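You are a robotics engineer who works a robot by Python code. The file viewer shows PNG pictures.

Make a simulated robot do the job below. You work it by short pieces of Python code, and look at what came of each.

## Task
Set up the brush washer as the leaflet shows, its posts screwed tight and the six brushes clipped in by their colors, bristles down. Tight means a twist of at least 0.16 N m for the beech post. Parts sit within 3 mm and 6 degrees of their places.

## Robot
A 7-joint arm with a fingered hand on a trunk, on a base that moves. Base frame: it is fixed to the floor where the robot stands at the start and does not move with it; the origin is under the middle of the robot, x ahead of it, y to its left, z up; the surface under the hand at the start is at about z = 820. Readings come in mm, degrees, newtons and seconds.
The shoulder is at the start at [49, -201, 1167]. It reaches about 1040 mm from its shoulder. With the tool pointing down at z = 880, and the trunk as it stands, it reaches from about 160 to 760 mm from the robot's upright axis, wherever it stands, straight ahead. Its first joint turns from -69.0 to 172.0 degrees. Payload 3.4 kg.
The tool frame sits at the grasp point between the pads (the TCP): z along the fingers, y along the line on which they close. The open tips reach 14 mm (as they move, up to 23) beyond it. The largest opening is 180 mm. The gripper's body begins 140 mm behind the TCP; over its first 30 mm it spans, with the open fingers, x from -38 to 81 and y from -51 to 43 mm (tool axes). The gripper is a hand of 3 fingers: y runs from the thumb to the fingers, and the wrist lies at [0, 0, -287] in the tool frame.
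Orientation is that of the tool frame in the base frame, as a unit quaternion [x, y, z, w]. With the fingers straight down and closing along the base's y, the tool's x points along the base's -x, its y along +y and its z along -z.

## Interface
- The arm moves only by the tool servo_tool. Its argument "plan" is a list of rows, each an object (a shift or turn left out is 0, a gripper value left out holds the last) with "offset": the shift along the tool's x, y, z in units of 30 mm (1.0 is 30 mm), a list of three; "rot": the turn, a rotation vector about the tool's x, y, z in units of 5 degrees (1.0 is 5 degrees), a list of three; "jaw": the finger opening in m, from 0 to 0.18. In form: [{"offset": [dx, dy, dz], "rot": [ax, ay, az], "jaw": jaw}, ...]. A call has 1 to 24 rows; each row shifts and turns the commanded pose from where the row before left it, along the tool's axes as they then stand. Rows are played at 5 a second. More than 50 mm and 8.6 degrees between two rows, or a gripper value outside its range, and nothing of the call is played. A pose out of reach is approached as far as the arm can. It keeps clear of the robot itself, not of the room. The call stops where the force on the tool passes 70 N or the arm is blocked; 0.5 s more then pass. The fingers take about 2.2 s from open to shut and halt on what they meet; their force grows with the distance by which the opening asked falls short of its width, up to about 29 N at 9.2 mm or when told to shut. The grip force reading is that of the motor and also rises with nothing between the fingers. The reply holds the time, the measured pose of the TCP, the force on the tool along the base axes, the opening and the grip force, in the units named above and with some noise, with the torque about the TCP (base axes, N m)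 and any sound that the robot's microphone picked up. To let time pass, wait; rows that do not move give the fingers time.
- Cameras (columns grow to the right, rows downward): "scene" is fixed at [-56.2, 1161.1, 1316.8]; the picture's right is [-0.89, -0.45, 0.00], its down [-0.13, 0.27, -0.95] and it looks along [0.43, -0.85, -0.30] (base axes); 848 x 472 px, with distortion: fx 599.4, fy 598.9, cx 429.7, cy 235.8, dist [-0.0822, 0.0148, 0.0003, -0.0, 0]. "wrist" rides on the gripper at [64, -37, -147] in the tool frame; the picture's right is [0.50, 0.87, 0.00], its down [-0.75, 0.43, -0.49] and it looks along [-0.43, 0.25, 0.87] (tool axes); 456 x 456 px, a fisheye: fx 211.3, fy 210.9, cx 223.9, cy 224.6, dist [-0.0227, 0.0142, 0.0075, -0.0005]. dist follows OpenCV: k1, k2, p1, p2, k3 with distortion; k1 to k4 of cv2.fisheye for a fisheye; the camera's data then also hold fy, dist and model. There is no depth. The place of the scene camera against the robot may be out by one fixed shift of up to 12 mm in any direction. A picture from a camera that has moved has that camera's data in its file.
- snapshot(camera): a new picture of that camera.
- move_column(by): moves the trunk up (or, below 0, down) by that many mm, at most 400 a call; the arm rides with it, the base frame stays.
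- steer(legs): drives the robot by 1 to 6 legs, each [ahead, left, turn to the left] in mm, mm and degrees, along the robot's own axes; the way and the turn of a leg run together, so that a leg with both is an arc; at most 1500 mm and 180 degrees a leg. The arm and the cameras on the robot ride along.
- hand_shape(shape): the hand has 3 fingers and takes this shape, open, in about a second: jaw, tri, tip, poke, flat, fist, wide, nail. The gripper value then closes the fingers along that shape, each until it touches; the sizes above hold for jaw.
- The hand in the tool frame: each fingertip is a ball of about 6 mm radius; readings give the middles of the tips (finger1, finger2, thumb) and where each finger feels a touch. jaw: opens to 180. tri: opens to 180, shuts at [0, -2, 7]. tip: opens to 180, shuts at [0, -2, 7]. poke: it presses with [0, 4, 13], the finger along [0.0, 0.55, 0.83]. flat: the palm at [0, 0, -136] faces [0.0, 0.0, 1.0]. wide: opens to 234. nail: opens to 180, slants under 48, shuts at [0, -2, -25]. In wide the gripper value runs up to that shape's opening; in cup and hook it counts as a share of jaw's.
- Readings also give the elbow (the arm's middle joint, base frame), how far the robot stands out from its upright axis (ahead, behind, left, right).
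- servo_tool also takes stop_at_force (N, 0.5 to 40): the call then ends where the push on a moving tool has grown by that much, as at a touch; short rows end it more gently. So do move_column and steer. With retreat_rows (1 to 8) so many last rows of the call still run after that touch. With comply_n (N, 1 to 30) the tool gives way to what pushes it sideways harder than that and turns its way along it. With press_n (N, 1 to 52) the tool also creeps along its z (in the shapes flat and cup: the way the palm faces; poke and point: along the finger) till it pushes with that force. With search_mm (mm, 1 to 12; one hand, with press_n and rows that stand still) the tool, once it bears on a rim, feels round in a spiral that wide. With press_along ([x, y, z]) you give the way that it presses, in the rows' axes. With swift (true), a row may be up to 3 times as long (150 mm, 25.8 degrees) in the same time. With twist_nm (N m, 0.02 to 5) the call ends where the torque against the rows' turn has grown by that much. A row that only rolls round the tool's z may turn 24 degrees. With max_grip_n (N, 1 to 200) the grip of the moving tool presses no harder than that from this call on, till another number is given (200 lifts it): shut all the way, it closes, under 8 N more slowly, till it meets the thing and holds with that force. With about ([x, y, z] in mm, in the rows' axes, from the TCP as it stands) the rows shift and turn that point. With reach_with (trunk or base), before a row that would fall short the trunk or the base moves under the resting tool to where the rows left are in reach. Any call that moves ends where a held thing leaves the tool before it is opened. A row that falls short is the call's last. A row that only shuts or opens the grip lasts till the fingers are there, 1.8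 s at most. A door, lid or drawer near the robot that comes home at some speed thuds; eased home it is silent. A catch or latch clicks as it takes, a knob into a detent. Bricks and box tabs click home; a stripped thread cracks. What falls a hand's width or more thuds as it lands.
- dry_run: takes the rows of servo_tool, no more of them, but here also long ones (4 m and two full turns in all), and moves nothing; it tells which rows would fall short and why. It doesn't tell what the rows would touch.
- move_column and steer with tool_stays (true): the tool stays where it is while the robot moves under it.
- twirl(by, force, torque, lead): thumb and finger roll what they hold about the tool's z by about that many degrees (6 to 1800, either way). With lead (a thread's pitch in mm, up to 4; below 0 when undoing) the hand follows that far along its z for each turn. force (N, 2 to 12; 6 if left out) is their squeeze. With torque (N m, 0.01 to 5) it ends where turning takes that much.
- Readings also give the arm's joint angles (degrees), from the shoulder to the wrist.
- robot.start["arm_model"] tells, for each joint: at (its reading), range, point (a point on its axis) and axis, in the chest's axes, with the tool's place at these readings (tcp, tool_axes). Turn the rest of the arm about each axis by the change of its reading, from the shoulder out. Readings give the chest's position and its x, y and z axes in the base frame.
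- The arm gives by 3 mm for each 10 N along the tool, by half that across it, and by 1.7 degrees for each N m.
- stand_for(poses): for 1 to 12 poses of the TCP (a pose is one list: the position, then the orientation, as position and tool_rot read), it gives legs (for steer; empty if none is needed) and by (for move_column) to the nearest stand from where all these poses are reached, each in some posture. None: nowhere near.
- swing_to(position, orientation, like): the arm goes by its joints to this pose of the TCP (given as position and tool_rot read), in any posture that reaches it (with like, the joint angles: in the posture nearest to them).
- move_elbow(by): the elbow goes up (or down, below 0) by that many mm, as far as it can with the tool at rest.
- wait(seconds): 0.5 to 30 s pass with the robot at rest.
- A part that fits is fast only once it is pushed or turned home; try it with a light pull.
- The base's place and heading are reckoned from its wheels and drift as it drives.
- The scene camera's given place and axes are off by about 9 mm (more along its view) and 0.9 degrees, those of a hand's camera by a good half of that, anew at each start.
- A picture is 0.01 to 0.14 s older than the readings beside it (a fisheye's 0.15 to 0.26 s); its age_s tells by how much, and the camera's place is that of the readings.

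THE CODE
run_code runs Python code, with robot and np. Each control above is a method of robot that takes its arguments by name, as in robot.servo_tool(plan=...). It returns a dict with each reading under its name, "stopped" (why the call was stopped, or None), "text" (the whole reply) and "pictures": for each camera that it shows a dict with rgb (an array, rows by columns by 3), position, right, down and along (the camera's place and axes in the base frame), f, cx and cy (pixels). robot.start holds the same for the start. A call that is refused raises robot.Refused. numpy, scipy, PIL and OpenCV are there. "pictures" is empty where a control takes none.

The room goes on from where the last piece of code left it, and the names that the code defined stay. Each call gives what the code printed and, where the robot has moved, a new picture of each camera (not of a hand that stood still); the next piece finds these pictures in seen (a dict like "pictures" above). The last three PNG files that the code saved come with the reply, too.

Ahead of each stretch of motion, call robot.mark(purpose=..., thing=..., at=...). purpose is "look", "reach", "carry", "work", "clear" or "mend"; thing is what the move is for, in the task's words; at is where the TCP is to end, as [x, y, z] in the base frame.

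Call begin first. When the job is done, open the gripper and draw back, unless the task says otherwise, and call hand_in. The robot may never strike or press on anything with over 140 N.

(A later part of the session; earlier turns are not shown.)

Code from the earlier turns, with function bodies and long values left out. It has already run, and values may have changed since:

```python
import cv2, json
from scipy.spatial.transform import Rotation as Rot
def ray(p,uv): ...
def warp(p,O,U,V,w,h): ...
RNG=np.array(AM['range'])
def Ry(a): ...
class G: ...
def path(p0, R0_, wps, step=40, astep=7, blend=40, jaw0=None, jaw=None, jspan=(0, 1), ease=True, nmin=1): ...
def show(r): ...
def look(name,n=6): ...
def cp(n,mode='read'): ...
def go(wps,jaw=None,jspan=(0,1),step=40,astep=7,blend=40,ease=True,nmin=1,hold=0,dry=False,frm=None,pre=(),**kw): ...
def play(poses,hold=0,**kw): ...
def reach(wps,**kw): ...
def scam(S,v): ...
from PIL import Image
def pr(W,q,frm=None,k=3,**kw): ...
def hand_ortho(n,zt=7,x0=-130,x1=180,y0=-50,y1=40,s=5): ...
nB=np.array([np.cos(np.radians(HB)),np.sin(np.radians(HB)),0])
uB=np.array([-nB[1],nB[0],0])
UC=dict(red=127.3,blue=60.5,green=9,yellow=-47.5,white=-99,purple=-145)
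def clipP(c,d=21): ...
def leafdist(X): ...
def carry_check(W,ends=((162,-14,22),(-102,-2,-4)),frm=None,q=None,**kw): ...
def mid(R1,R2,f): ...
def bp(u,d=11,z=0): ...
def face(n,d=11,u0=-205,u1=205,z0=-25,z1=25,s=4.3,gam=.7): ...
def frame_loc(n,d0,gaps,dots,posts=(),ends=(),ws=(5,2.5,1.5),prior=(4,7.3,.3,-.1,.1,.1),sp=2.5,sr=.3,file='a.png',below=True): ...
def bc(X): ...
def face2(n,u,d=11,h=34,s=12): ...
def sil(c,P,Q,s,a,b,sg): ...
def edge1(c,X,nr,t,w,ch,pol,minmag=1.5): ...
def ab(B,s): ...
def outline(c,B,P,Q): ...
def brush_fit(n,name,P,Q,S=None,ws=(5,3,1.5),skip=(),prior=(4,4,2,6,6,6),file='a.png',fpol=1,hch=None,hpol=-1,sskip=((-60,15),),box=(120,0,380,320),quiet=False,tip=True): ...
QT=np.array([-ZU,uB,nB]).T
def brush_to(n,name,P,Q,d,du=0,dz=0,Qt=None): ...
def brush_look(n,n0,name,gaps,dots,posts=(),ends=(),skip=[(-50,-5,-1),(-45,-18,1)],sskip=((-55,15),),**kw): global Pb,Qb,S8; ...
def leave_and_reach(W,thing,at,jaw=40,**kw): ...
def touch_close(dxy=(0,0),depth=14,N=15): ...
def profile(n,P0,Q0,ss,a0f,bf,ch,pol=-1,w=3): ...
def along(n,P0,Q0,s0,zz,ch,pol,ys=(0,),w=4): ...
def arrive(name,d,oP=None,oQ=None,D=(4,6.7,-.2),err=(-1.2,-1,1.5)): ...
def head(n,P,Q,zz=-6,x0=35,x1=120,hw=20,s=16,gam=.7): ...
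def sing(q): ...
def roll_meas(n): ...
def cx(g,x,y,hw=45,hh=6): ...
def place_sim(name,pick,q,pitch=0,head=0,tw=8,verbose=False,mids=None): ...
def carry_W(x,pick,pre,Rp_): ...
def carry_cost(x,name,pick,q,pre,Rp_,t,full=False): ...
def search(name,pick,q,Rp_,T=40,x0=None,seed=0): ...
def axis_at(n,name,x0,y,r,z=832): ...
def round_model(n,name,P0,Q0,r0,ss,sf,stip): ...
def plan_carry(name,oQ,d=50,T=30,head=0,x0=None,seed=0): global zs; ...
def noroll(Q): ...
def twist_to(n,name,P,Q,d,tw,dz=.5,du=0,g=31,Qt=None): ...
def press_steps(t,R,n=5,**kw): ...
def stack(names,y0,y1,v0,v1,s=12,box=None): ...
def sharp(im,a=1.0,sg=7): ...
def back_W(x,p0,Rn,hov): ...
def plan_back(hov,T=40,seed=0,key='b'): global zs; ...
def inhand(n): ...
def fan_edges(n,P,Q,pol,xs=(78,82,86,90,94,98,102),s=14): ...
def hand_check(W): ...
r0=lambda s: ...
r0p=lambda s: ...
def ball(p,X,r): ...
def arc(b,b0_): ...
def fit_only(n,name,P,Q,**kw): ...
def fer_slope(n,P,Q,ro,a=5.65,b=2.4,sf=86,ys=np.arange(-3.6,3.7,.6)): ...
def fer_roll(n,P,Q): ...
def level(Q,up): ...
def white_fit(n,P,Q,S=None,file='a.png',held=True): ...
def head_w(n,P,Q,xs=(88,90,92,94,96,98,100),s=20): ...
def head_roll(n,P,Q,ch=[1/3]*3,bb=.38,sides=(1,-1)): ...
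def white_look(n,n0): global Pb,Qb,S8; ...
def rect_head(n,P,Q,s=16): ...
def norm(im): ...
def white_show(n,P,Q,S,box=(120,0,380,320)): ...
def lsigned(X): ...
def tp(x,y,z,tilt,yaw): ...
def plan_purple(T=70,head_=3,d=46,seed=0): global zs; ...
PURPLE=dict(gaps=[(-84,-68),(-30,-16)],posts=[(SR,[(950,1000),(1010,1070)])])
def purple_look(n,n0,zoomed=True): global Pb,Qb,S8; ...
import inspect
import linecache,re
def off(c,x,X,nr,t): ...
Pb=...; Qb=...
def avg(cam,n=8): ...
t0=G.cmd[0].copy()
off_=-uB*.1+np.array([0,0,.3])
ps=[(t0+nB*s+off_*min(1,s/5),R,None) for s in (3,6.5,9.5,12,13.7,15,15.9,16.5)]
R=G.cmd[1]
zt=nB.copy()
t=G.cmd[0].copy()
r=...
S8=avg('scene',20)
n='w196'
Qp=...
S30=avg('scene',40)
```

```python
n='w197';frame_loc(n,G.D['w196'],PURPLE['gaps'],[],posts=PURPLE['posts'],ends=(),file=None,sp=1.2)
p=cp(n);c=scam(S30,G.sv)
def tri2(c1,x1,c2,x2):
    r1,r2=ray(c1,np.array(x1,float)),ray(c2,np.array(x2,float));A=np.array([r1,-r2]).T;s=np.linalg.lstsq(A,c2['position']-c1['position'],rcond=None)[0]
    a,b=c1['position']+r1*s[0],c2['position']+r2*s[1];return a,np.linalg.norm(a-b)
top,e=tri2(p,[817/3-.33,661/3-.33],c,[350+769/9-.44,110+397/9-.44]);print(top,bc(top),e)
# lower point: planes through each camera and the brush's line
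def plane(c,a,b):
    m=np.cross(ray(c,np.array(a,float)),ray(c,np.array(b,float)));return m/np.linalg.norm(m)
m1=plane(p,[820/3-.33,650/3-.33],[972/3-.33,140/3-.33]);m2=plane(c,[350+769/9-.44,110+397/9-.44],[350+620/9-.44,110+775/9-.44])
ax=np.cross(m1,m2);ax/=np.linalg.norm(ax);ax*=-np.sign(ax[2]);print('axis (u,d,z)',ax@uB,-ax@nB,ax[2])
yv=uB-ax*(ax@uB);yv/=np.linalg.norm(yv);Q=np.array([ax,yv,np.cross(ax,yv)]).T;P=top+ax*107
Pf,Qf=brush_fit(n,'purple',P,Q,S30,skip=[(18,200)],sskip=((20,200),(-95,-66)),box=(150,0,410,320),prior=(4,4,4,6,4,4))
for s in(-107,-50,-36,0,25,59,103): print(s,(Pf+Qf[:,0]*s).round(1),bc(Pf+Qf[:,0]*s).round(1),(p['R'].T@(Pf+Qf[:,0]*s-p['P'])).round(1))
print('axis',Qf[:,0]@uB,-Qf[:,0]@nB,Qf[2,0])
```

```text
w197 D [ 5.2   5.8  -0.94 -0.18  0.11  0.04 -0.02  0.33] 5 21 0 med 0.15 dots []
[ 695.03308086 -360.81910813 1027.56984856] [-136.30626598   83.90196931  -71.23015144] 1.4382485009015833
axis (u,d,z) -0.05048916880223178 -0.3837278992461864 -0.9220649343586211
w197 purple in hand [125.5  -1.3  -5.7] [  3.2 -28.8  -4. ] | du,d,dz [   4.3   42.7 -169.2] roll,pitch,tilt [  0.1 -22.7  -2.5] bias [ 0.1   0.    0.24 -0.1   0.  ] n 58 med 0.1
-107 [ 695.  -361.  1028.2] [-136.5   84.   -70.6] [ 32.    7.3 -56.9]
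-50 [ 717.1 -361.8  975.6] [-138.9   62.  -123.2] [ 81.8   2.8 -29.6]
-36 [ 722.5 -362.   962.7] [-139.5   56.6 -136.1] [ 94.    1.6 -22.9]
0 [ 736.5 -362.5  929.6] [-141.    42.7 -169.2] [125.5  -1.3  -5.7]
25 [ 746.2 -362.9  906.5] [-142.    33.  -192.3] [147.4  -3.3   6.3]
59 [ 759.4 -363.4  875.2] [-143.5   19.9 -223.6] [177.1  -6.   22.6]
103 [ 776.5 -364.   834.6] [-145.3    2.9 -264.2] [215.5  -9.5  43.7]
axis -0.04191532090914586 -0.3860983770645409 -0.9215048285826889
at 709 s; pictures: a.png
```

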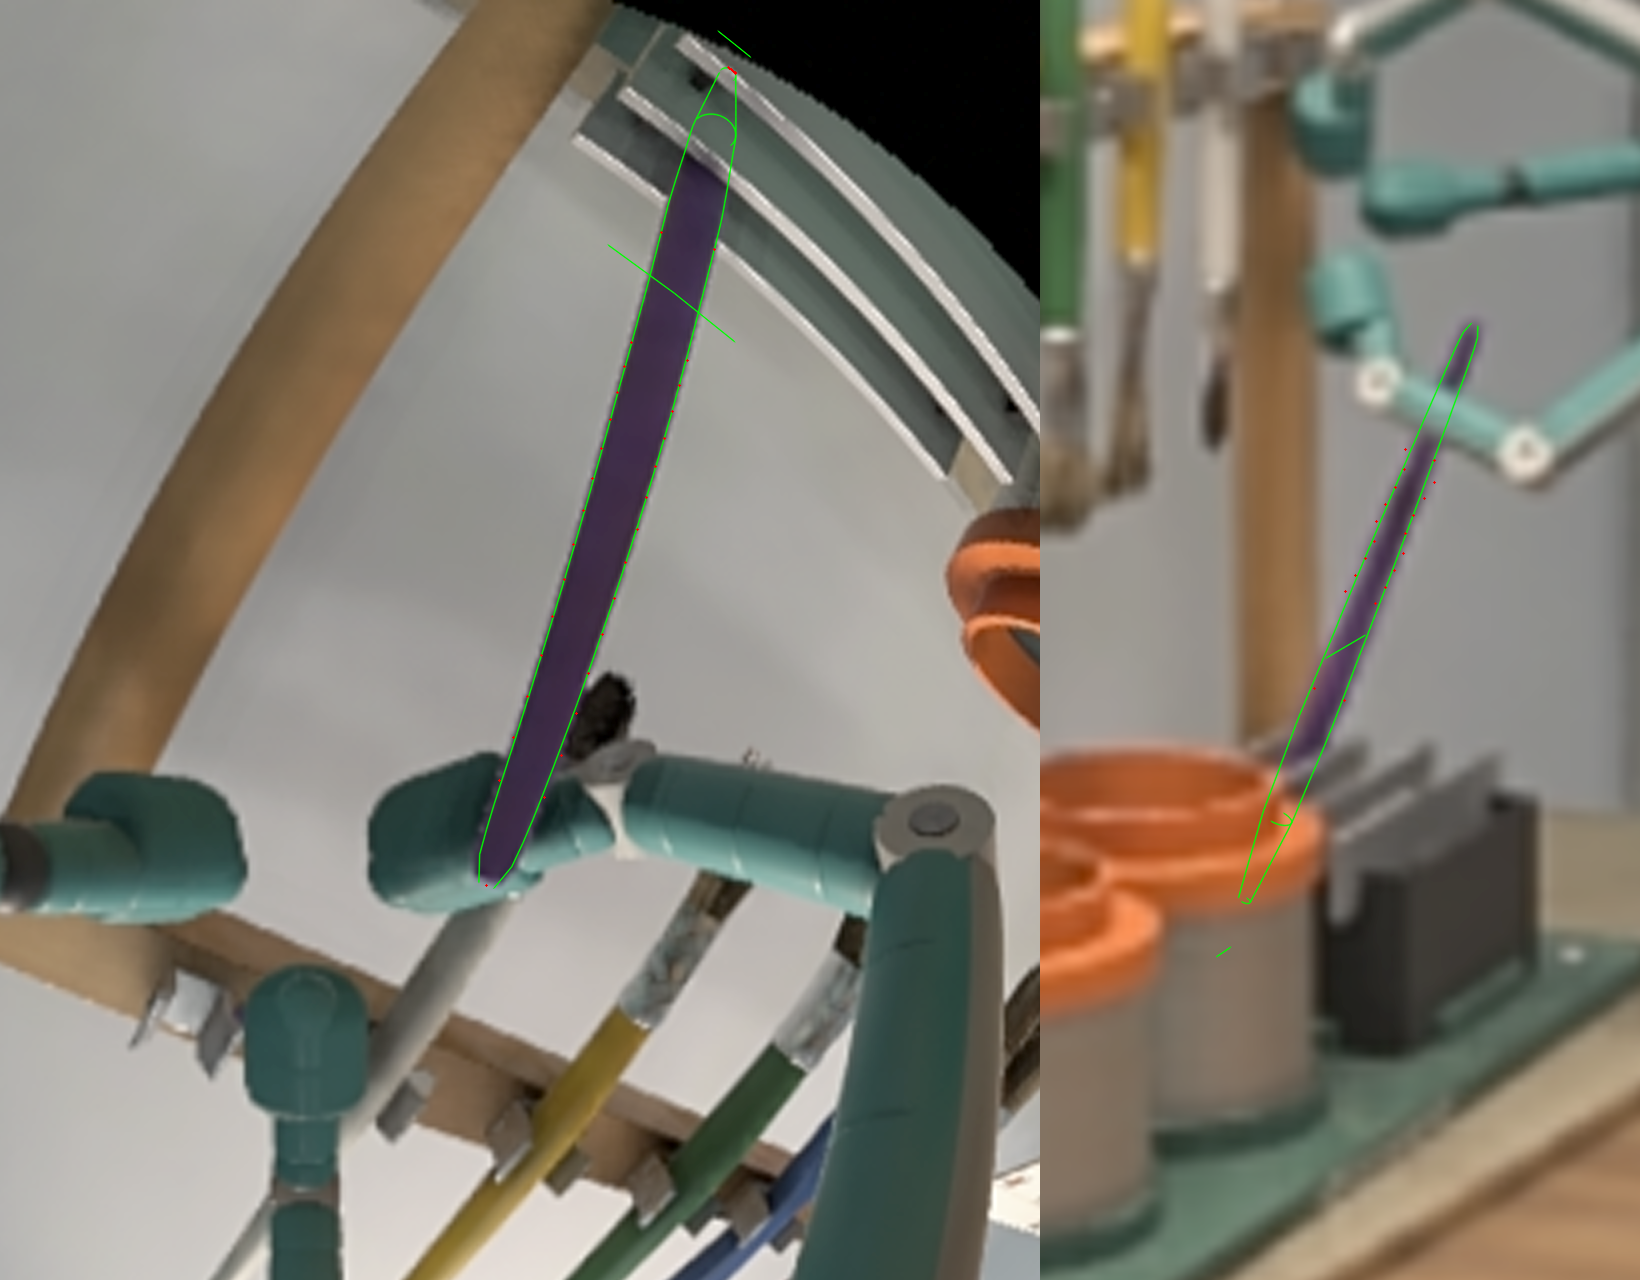

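```python
w=lambda x,y:[x/3-.33,y/3-.33];sc_=lambda x,y:[350+x/9-.44,110+y/9-.44]
for a,b in(((917,68),(668,775)),((958,33),(730,780))):
    X,e=tri2(p,w(*a),c,sc_(*b));print(X.round(1),bc(X).round(1),round(e,1))
def onz(c,x,z):
    r_=ray(c,np.array(x,float));return c['position']+r_*(z-c['position'][2])/r_[2]
for z in(895,900):
    print(z,[bc(onz(p,w(*a),z)).round(1) for a in((881,102),(917,68),(958,33),(1158,357),(1203,360),(1262,364))])
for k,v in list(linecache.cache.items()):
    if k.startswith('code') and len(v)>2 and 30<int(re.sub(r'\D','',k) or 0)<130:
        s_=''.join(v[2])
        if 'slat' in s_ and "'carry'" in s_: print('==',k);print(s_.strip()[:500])
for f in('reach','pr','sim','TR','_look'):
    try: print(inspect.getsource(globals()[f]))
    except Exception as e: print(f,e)
print(G.pics['w158']['tips'],G.pics['w159']['tips'],G.pics['w149']['tips'],G.pics['w150']['tips'])
Image.fromarray(np.concatenate([cv2.resize(G.pics[n_]['rgb'],None,fx=1.7,fy=1.7,interpolation=cv2.INTER_CUBIC) for n_ in('w158','w159')],1)).save('a.png')
```

```text
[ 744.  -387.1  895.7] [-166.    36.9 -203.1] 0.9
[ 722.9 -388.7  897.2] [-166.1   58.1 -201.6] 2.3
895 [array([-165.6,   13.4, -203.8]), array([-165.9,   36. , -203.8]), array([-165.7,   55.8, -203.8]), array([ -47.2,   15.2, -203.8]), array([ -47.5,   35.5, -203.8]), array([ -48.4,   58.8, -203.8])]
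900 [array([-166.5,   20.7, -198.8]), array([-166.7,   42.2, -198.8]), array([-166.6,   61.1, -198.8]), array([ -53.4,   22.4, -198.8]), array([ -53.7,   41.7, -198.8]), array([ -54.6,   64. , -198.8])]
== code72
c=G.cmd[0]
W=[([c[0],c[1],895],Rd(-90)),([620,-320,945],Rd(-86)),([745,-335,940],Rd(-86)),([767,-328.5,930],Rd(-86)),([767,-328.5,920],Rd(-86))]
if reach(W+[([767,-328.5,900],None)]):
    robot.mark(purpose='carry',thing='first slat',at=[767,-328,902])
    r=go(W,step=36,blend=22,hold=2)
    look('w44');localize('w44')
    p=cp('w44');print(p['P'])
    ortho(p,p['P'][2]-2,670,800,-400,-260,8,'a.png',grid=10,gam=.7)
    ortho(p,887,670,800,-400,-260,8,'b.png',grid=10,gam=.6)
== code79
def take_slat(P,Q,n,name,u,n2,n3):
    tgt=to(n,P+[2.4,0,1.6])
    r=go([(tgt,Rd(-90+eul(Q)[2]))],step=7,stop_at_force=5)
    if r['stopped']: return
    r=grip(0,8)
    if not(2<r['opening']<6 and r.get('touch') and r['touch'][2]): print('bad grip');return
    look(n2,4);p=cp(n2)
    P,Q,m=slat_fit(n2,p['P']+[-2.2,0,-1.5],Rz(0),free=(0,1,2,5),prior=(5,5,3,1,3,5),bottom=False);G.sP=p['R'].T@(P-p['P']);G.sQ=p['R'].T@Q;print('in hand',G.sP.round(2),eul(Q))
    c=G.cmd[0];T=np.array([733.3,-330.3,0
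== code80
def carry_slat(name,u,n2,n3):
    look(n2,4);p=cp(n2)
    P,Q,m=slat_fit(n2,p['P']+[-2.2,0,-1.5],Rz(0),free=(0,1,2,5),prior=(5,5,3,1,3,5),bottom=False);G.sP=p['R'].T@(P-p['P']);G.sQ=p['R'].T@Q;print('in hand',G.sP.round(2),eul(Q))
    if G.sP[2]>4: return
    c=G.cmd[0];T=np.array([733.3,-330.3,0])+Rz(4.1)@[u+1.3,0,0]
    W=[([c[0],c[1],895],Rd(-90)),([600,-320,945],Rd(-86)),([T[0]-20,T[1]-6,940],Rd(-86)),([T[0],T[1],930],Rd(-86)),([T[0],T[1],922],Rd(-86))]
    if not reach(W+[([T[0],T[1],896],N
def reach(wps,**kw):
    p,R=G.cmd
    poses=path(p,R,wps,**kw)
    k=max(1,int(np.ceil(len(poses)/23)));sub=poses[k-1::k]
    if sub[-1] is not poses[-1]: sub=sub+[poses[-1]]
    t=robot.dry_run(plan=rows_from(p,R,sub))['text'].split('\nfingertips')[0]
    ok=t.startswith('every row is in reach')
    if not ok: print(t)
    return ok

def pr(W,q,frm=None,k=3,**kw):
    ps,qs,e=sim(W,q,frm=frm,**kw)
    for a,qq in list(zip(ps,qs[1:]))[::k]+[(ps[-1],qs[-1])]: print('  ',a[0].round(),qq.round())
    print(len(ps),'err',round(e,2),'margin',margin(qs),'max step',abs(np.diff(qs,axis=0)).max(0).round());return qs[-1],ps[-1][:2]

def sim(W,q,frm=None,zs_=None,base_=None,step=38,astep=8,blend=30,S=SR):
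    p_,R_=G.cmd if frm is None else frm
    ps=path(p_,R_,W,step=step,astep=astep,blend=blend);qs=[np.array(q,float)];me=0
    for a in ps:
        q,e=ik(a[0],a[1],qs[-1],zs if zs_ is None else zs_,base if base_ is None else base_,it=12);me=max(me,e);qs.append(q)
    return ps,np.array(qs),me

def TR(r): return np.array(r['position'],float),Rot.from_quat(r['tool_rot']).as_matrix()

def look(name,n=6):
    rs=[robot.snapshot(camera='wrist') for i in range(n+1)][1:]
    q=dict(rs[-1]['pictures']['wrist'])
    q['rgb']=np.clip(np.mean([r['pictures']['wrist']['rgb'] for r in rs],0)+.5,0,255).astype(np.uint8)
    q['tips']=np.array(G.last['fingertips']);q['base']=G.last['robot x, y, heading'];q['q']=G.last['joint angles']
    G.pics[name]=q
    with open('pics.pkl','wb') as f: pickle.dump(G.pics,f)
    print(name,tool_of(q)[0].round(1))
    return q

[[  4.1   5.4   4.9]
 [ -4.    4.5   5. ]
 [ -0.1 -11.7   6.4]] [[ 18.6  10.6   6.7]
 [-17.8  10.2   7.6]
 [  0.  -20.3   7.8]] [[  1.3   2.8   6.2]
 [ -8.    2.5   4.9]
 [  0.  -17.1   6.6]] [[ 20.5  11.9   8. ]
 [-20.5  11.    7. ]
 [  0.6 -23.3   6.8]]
at 709 s; pictures: a.png
```

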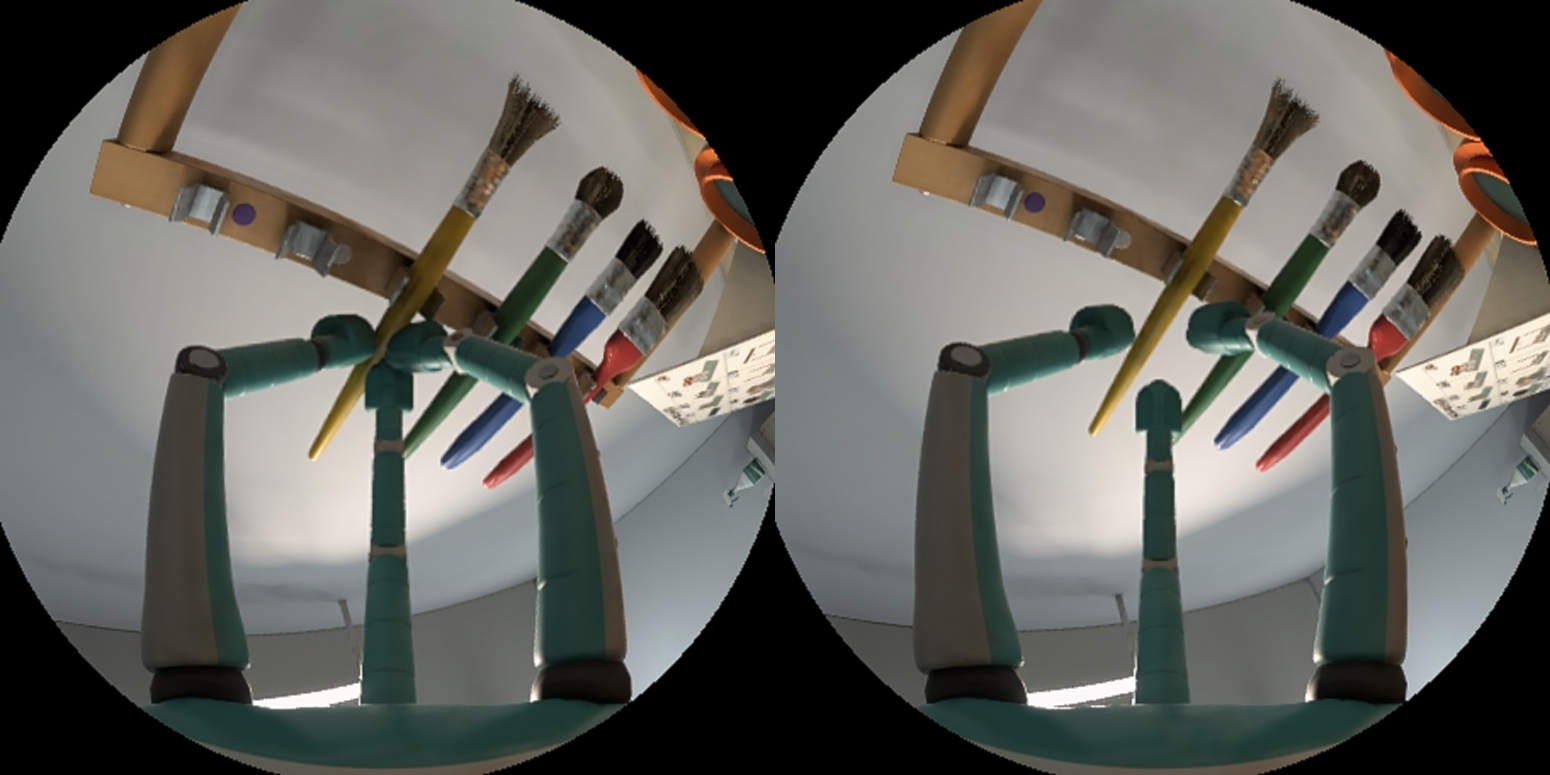

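```python
ims=[];s=8
for n_ in('w159','w197'):
    p_=cp(n_);R_=p_['R']
    im=warp(p_,p_['P']+R_@[0,-90,-90],R_[:,1]/s,R_[:,2]/s,95*s,115*s).astype(np.uint8).copy()
    for y in range(-90,5,10): c_=(y+90)*s;cv2.line(im,(c_,0),(c_,im.shape[0]),(0,255,255),1);cv2.putText(im,str(y),(c_+2,12),0,.45,(255,255,0),1)
    for z in range(-90,25,10): c_=(z+90)*s;cv2.line(im,(0,c_),(im.shape[1],c_),(0,255,255),1);cv2.putText(im,str(z),(2,c_-2),0,.45,(255,255,0),1)
    tp_=G.pics[n_]['tips'][2];cv2.circle(im,(int((tp_[1]+90)*s),int((tp_[2]+90)*s)),6*s,(255,0,0),1)
    ims.append(im)
Image.fromarray(np.concatenate(ims,1)).save('a.png')
Image.fromarray(np.concatenate([cv2.resize(G.pics[n_]['rgb'][165:265,170:290],None,fx=6.5,fy=6.5,interpolation=cv2.INTER_CUBIC) for n_ in('w158','w159')],1)).save('b.png')
```

```text
at 709 s; pictures: a.png, b.png
```

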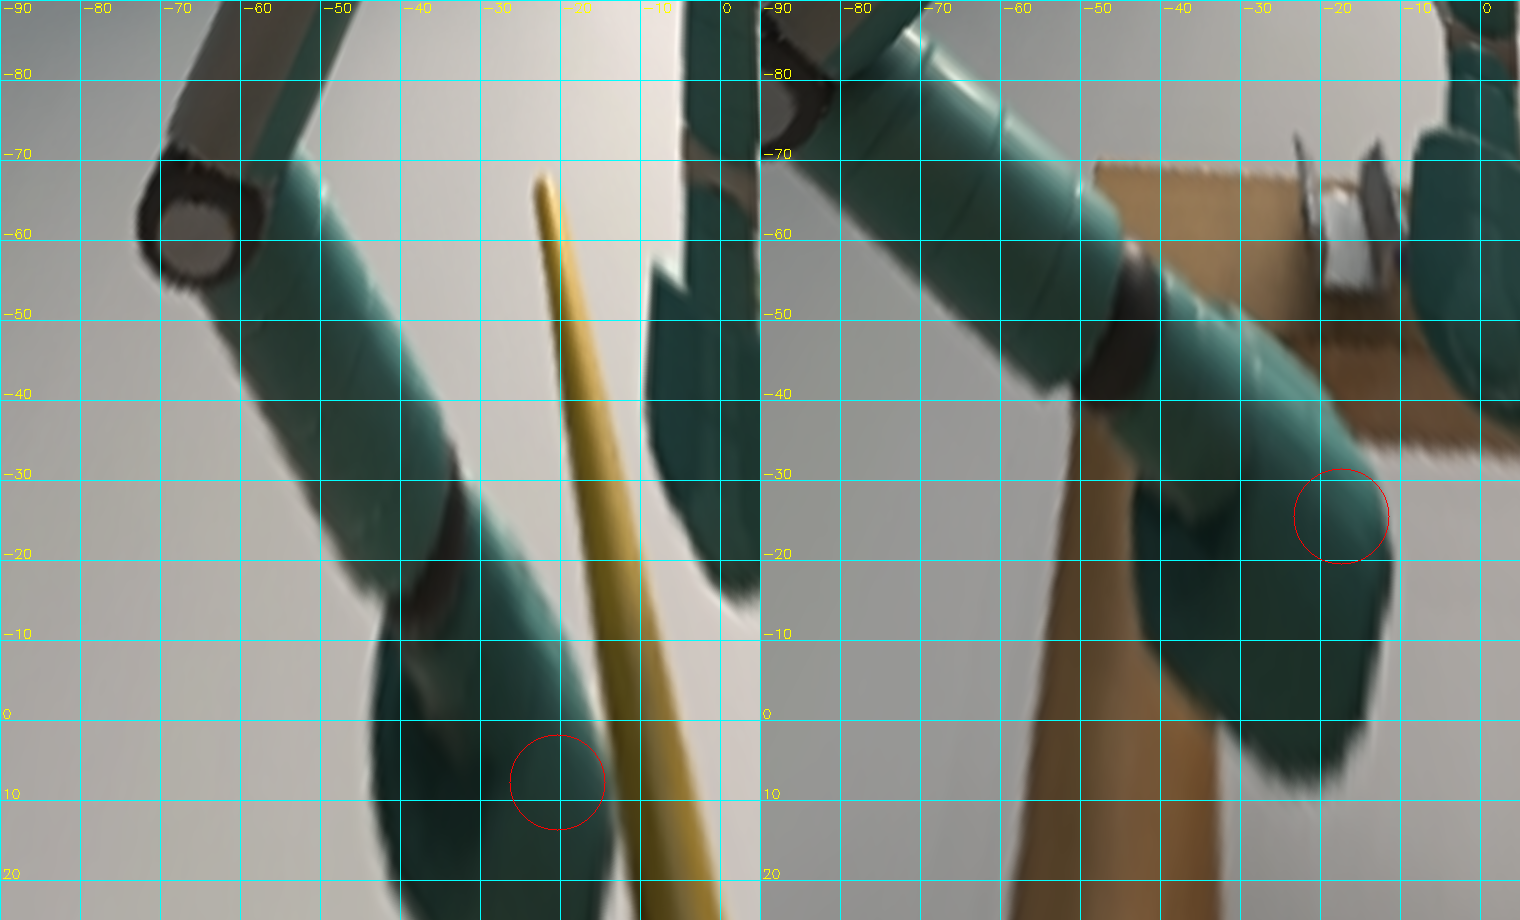

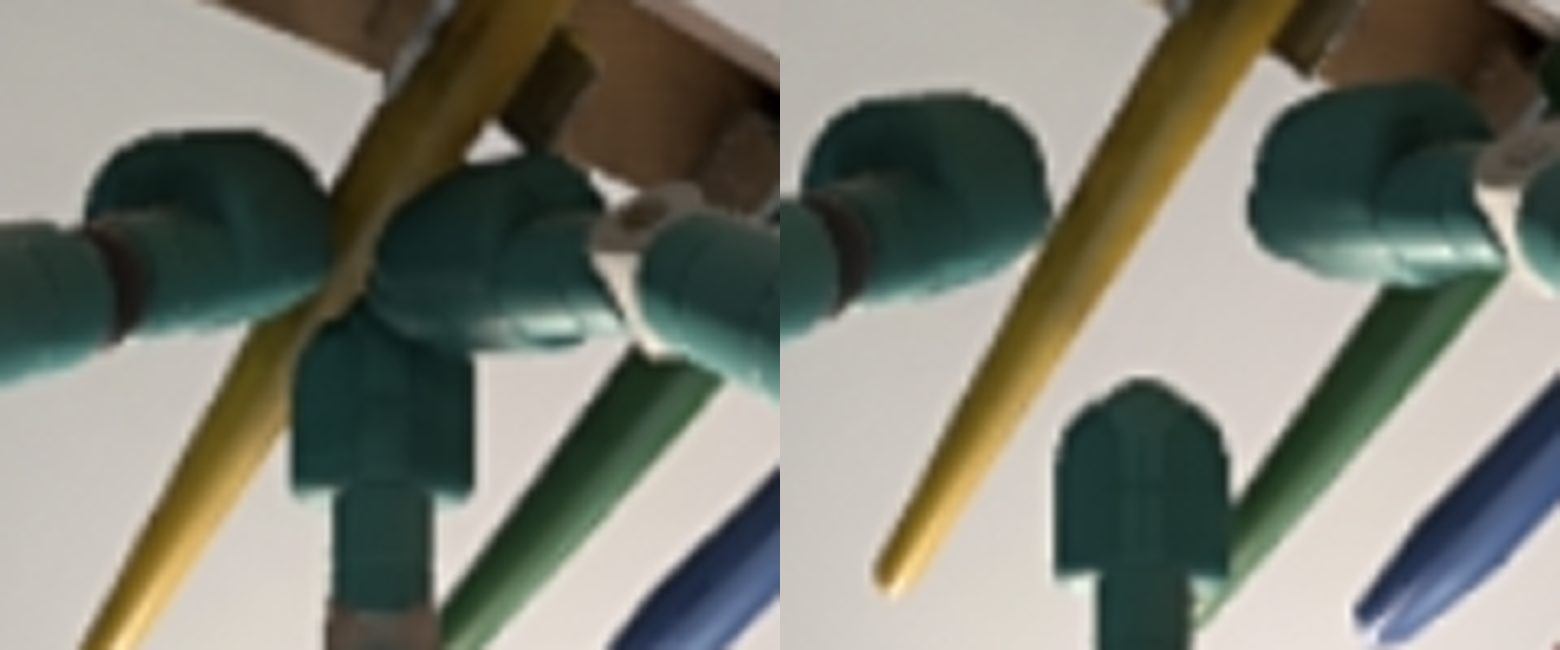

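```python
p=cp('w197');dmap=G.cmd[0]-p['P'];dRm=G.cmd[1]@p['R'].T;print(dmap.round(1),np.degrees(Rot.from_matrix(dRm).as_rotvec()).round(2),bc(p['P']).round(1))
Ptub,Qtub=Pf.copy(),Qf.copy()
SG=-44.;TH=10.7
Gp=Ptub+Qtub[:,0]*SG
Rg_=Qtub@Ry(TH)
if Rg_[2,2]>Qtub[2,2]: Rg_=Qtub@Ry(-TH)
print('tool z',Rg_[:,2].round(3),'pitch up',np.degrees(np.arcsin(Rg_[2,2])).round(1),'y',Rg_[:,1].round(3))
tg=Gp-Rg_@np.array([0,-4.5,5.5])
for nm,v in(('knuckle1',[56,32,-62]),('dist1',[33,19,-22]),('camera',[64,-37,-147]),('wrist',[0,0,-287])): print(nm,(tg+Rg_@v).round(0),bc(tg+Rg_@v).round(0))
t0,R0_=G.cmd
A1=t0+uB*10-nB*8+[0,0,12];A2=t0+uB*11-nB*50+[0,0,14]
W=[(A1,R0_),(A2,R0_),(tg+dmap,dRm@Rg_)]
zs=G.last['chest position'][2]
q,f=pr(W,np.array(G.last['joint angles']),k=2,step=25,astep=4)
Qe=QT;Re=Qe@Qtub.T@Rg_;te=bp(UC['purple'],22,-1.9)+Qe[:,0]*SG-Re@np.array([0,-3.3,5.5])
W2=[(te-nB*38+dmap,Re),(te+dmap,Re)]
q,f=pr(W2,q,frm=f,k=2,step=25,astep=4)
print(RNG.T);print(reach(W+W2))
```

```text
[-5.6 -5.2 -0.6] [ 0.18  0.16 -0.11] [-141.    23.6  -45. ]
tool z [0.976 0.07  0.208] pitch up 12.0 y [-0.062  0.997 -0.042]
knuckle1 [ 663. -332.  900.] [-105.  114. -199.]
dist1 [ 698. -341.  931.] [-117.   79. -168.]
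camera [ 586. -407.  877.] [-174.  196. -222.]
wrist [ 434. -378.  909.] [-135.  346. -190.]
   [ 743. -360. 1061.] [  86.   73. -121.   68. -111.  -30.  120.]
   [ 703. -359. 1064.] [  86.   79. -120.   75. -109.  -30.  115.]
   [ 703. -361. 1029.] [  75.   73. -120.   68.  -97.  -46.  106.]
   [ 706. -362.  990.] [  63.   64. -119.   56.  -89.  -61.  105.]
   [ 708. -363.  968.] [  57.   58. -118.   46.  -86.  -67.  106.]
   [ 708. -363.  968.] [  57.   58. -118.   46.  -86.  -67.  106.]
9 err 0.25 margin [83. 68. 26. 44. 53. 48. 52.] max step [6. 5. 1. 7. 6. 8. 5.]
   [ 708. -364.  982.] [  60.   61. -118.   51.  -87.  -64.  105.]
   [ 708. -366. 1030.] [  72.   71. -120.   66.  -92.  -50.  102.]
   [ 708. -368. 1079.] [  84.   79. -120.   76. -100.  -33.  105.]
   [ 711. -370. 1126.] [  98.   84. -119.   82. -118.  -14.  120.]
   [ 738. -368. 1141.] [ 106.   81. -123.   80. -130.   -9.  134.]
   [ 746. -368. 1141.] [ 105.   79. -123.   79. -129.   -9.  134.]
10 err 0.3 margin [64. 63. 24. 44. 34. 48. 38.] max step [ 7.  5.  3.  8. 11. 10. 12.]
[[ -66.  -23. -147.    2. -164. -115. -172.]
 [ 170.  147.  147.  144.  164.  115.  172.]]
True
at 709 s; pictures: scene, wrist
```

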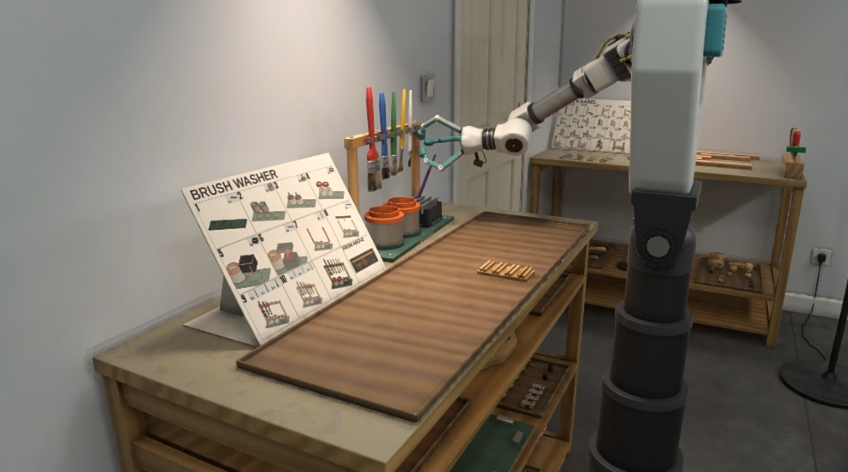

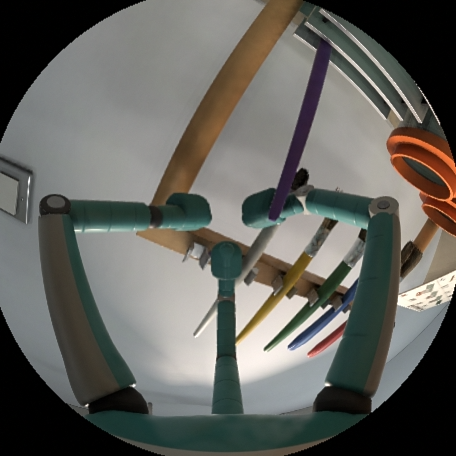

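```python
robot.mark(purpose='mend',thing='purple brush',at=[float(x) for x in A2])
r=go([(A1,R0_),(A2,R0_)],jaw=44,jspan=(0,.7),step=14,blend=7)
r=robot.hand_shape(shape='jaw');show(r);G.jaw=.18
look('w198',12);S8=avg('scene',12);n='w198'
frame_loc(n,G.D['w197'],[(-190,-165),(-126,-118),(-80,-68),(-28,-16)],[],posts=PURPLE['posts'],ends=(),file=None,sp=1.2)
Pf,Qf=brush_fit(n,'purple',Ptub,Qtub,S8,skip=[(18,200)],sskip=((20,200),),box=(150,0,410,320),prior=(4,4,4,6,4,4))
print(bc(Pf).round(1),bc(Ptub).round(1))
```

```text
t 710.3 p [ 698.6 -360.2 1067.7] z [ 0.986  0.125 -0.106] y [-0.123  0.992  0.024] F [0.3, -0.1, -0.8] T [0.05, -0.03, -0.02] open 43.7 gf 0.0 stop None
   q [87.4, 81.8, -119.1, 78.6, -110.3, -28.0, 113.7] tips [[25.8, 13.9, -24.9], [-24.0, 14.0, -25.1], [-0.3, -28.5, -25.1]] {}
   err [-0.7 -1.2  0.6] [ 0.11 -0.16 -0.1 ]
t 711.2 p [ 698.5 -360.6 1067.7] z [ 0.987  0.125 -0.103] y [-0.123  0.992  0.021] F [0.7, -0.1, 0.2] T [-0.01, -0.01, -0.01] open 179.3 gf 0.1 stop None
   q [87.4, 81.8, -119.2, 78.6, -110.5, -28.0, 113.9] tips [[83.5, 48.3, 8.0], [-83.3, 48.2, 7.9], [0.7, -94.5, 8.1]] {}
w198 [ 697.9 -359.1 1066.7]
w198 D [ 4.14  6.75  0.25 -0.17  0.1   0.06  0.02  0.1 ] 18 22 0 med 0.1 dots []
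w198 purple in hand [133.1 -16.2  47.2] [  3.1 -29.   -3.9] | du,d,dz [   3.9   42.4 -168.9] roll,pitch,tilt [  0.  -23.   -2.4] bias [-0.    0.    0.76 -0.03  0.  ] n 54 med 0.12
[-141.4   42.4 -168.9] [-141.    42.7 -169.2]
at 711 s; pictures: scene, wrist, a.png
```

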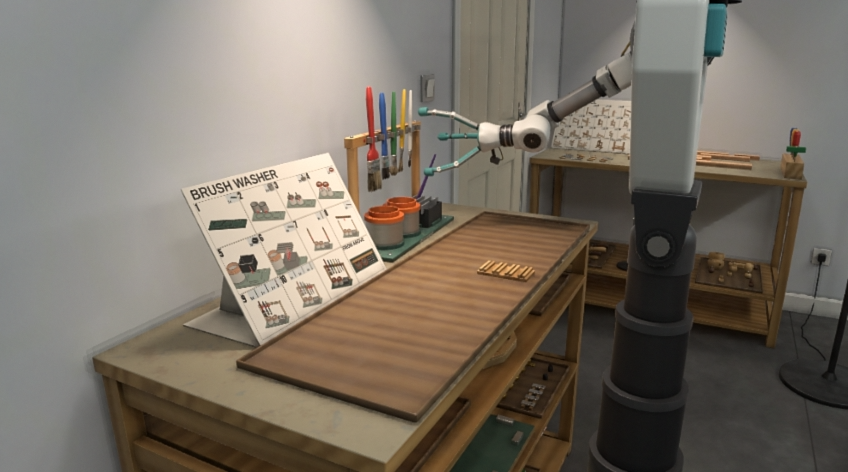

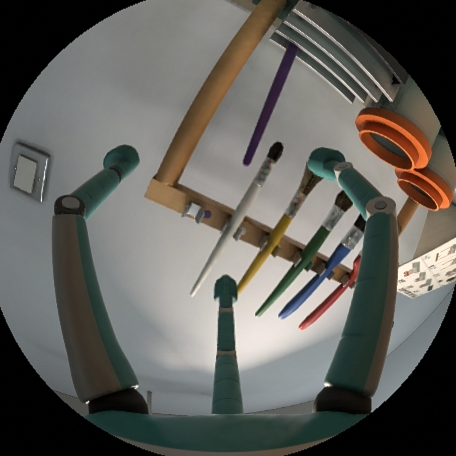

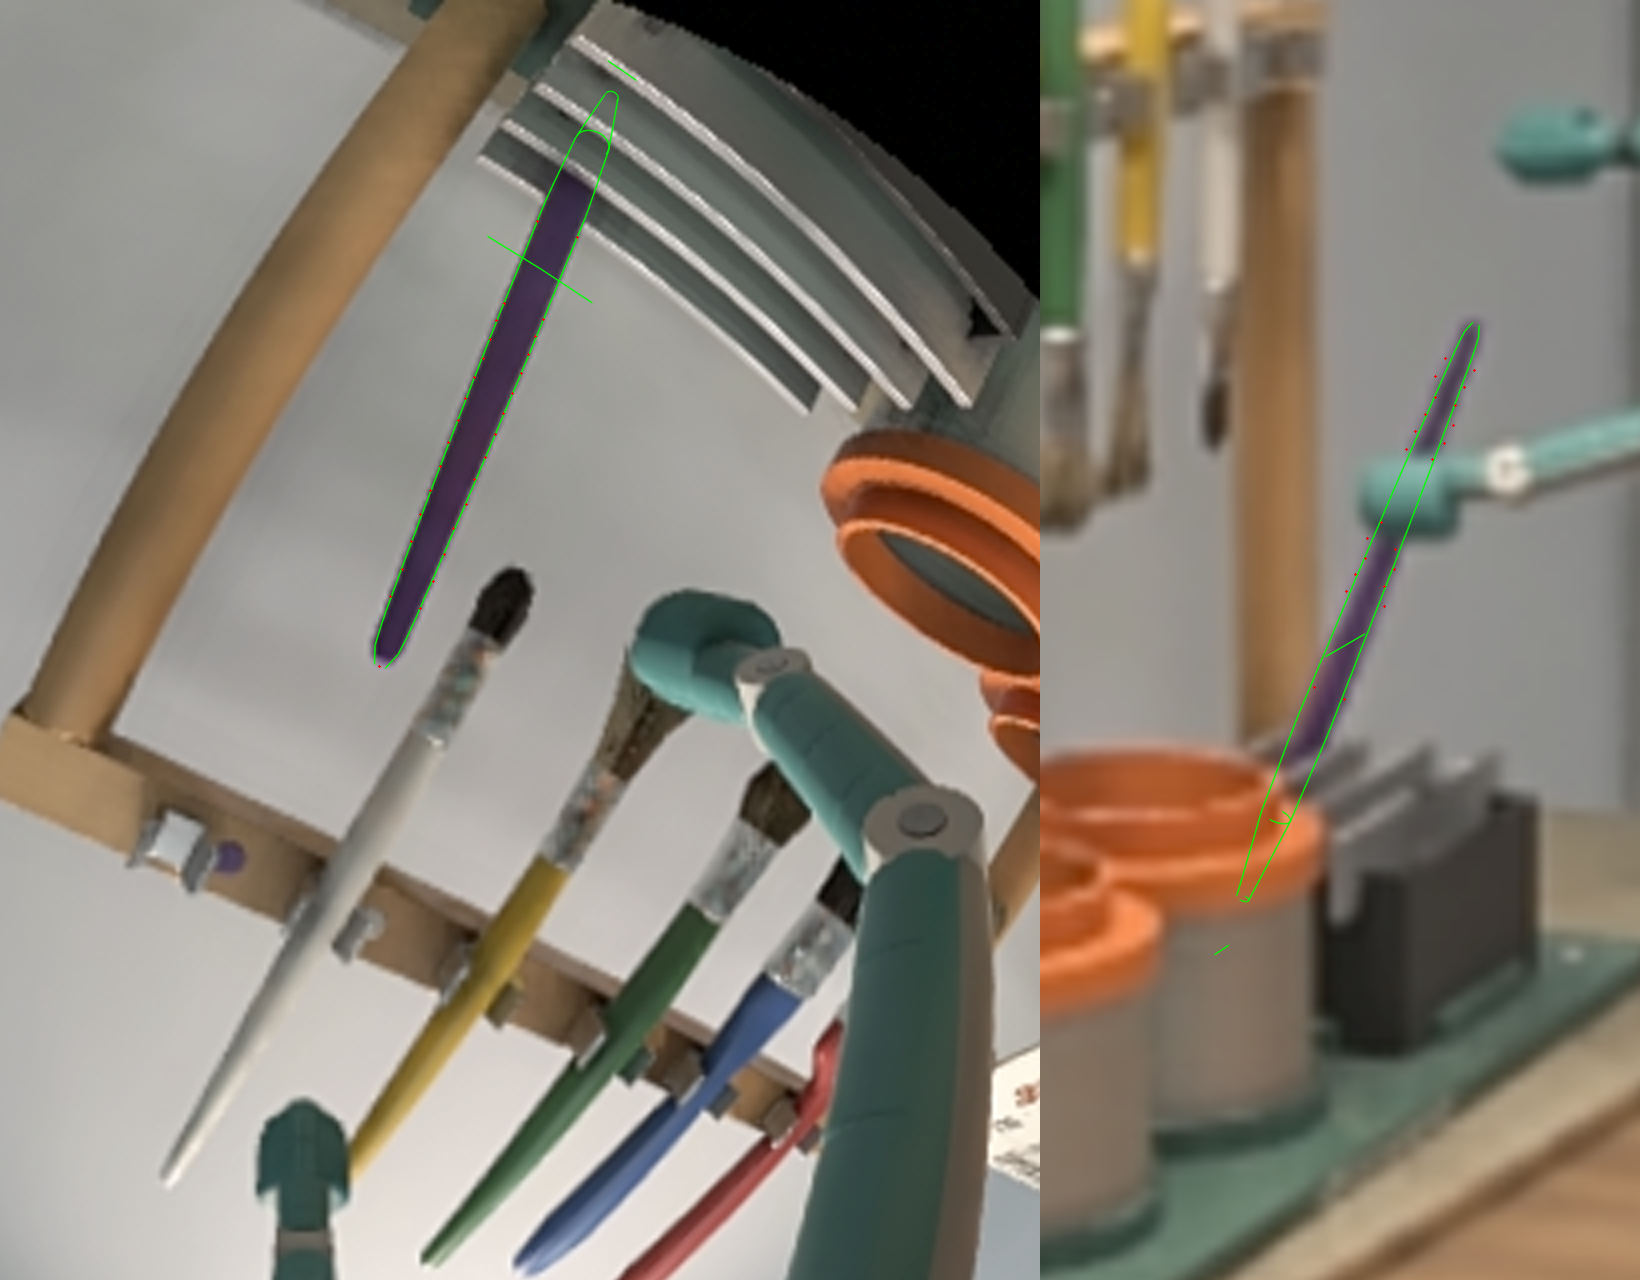

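```python
p=cp('w198');dmap=G.cmd[0]-p['P'];dRm=G.cmd[1]@p['R'].T;print(dmap.round(1))
dmap=(dmap+np.array([-4.3,-6.2,-.4]))/2
Ptub=(Ptub+Pf)/2;Gp=Ptub+Qtub[:,0]*SG
tg=Gp-Rg_@np.array([0,-4.5,5.5])
mp=(G.cmd[0]+tg+dmap)/2+uB*-2-nB*4
W=[(mp,mid(G.cmd[1],Rg_,.5)),(tg+dmap,dRm@Rg_)]
ps=path(*G.cmd,W,step=11,astep=3,blend=15,jaw0=.18,jaw=.036,jspan=(0,.85))
def fing(w):
    r_=w/2+6;kn=np.interp(w,[10,180],[60,88]);o=[]
    for a in([.866,.5],[-.866,.5],[0,-1]):
        pts=np.array([[r_,7],[(r_+kn)/2-3,-22],[kn,-62],[30,-140]])
        for i in range(3):
            for f in np.linspace(0,1,8): q_=pts[i]*(1-f)+pts[i+1]*f;o.append([a[0]*q_[0],a[1]*q_[0],q_[1]])
    return np.array(o)
L_=np.array([Ptub+Qtub[:,0]*s for s in np.linspace(-107,30,40)]);wj=180
for a in ps:
    wj=max(a[2]*1000,wj-16);F_=(a[0]-dmap)+fing(wj)@a[1].T
    Bc=np.array([bc(x) for x in F_]);over=Bc[Bc[:,1]<108]
    print(round(wj),a[0].round(),'to brush',np.linalg.norm(F_[:,None]-L_[None],axis=2).min().round(),'over slats',(over[:,2].min()+203).round(),'min d',Bc[:,1].min().round())
```

```text
[-3.2 -5.5 -0.3]
170 [ 699. -360. 1061.] to brush 57.0 over slats 88.0 min d 63.0
154 [ 700. -361. 1051.] to brush 51.0 over slats 84.0 min d 64.0
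138 [ 700. -362. 1041.] to brush 46.0 over slats 80.0 min d 65.0
122 [ 700. -362. 1031.] to brush 40.0 over slats 73.0 min d 65.0
106 [ 701. -363. 1020.] to brush 35.0 over slats 65.0 min d 65.0
90 [ 702. -364. 1010.] to brush 31.0 over slats 55.0 min d 63.0
74 [ 704. -364. 1000.] to brush 26.0 over slats 47.0 min d 60.0
58 [ 706. -364.  990.] to brush 22.0 over slats 36.0 min d 58.0
42 [ 708. -364.  980.] to brush 18.0 over slats 28.0 min d 56.0
36 [ 710. -364.  972.] to brush 17.0 over slats 17.0 min d 55.0
36 [ 710. -364.  969.] to brush 17.0 over slats 13.0 min d 54.0
at 711 s; pictures: none, as the robot has not moved
```

```python
robot.mark(purpose='mend',thing='purple brush',at=[float(x) for x in tg+dmap])
r=play(ps,hold=2)
look('w199',12);S8=avg('scene',12);n='w199'
G.D[n]=G.D['w198'].copy();G.D[n][:3]=[4.3,6.2,.3]
Pf,Qf=brush_fit(n,'purple',Ptub,Qtub,S8,skip=[(24,200),(-75,-30,1),(-62,-35,-1)],sskip=((20,200),(-62,-25)),box=(130,40,390,360),prior=(4,4,4,6,4,4))
p=cp(n);print(bc(Pf).round(1),bc(Ptub).round(1))
def at_x0(p,P,Q):
    a=p['R'].T@(P-p['P']);d=p['R'].T@Q[:,0];s=-a[0]/d[0];return round(s,1),(a+d*s).round(1)
print('at pinch',at_x0(p,Pf,Qf),'by old pose',at_x0(p,Ptub,Qtub))
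```

```text
t 714.2 p [ 709.  -362.5  968.8] z [0.975 0.065 0.211] y [-0.059  0.998 -0.038] F [-0.2, 0.1, 0.0] T [-0.02, 0.0, -0.03] open 35.3 gf 0.0 stop None
   q [57.4, 59.1, -116.9, 48.5, -86.2, -67.3, 104.1] tips [[21.5, 12.0, 6.8], [-21.5, 11.5, 7.0], [-0.3, -24.2, 6.8]] {'mean force': [-0.13, -0.37, 0.21]}
   err [-1.2  1.4  0.2] [ 0.05 -0.37 -0.16]
w199 [ 710.1 -362.2  968.7]
w199 purple in hand [43.4 -5.7 13.6] [ -0.1 -10.4  -0.1] | du,d,dz [   4.3   42.4 -169. ] roll,pitch,tilt [  0.1 -22.5  -2.5] bias [ 0.05 -0.    0.95 -0.05  0.  ] n 32 med 0.1
[-141.    42.4 -169. ] [-141.2   42.5 -169.1]
at pinch (np.float64(-44.1), array([ 0. , -5.7,  5.6])) by old pose (np.float64(-44.3), array([ 0. , -5.9,  5.3]))
at 714 s; pictures: scene, wrist, a.png
```

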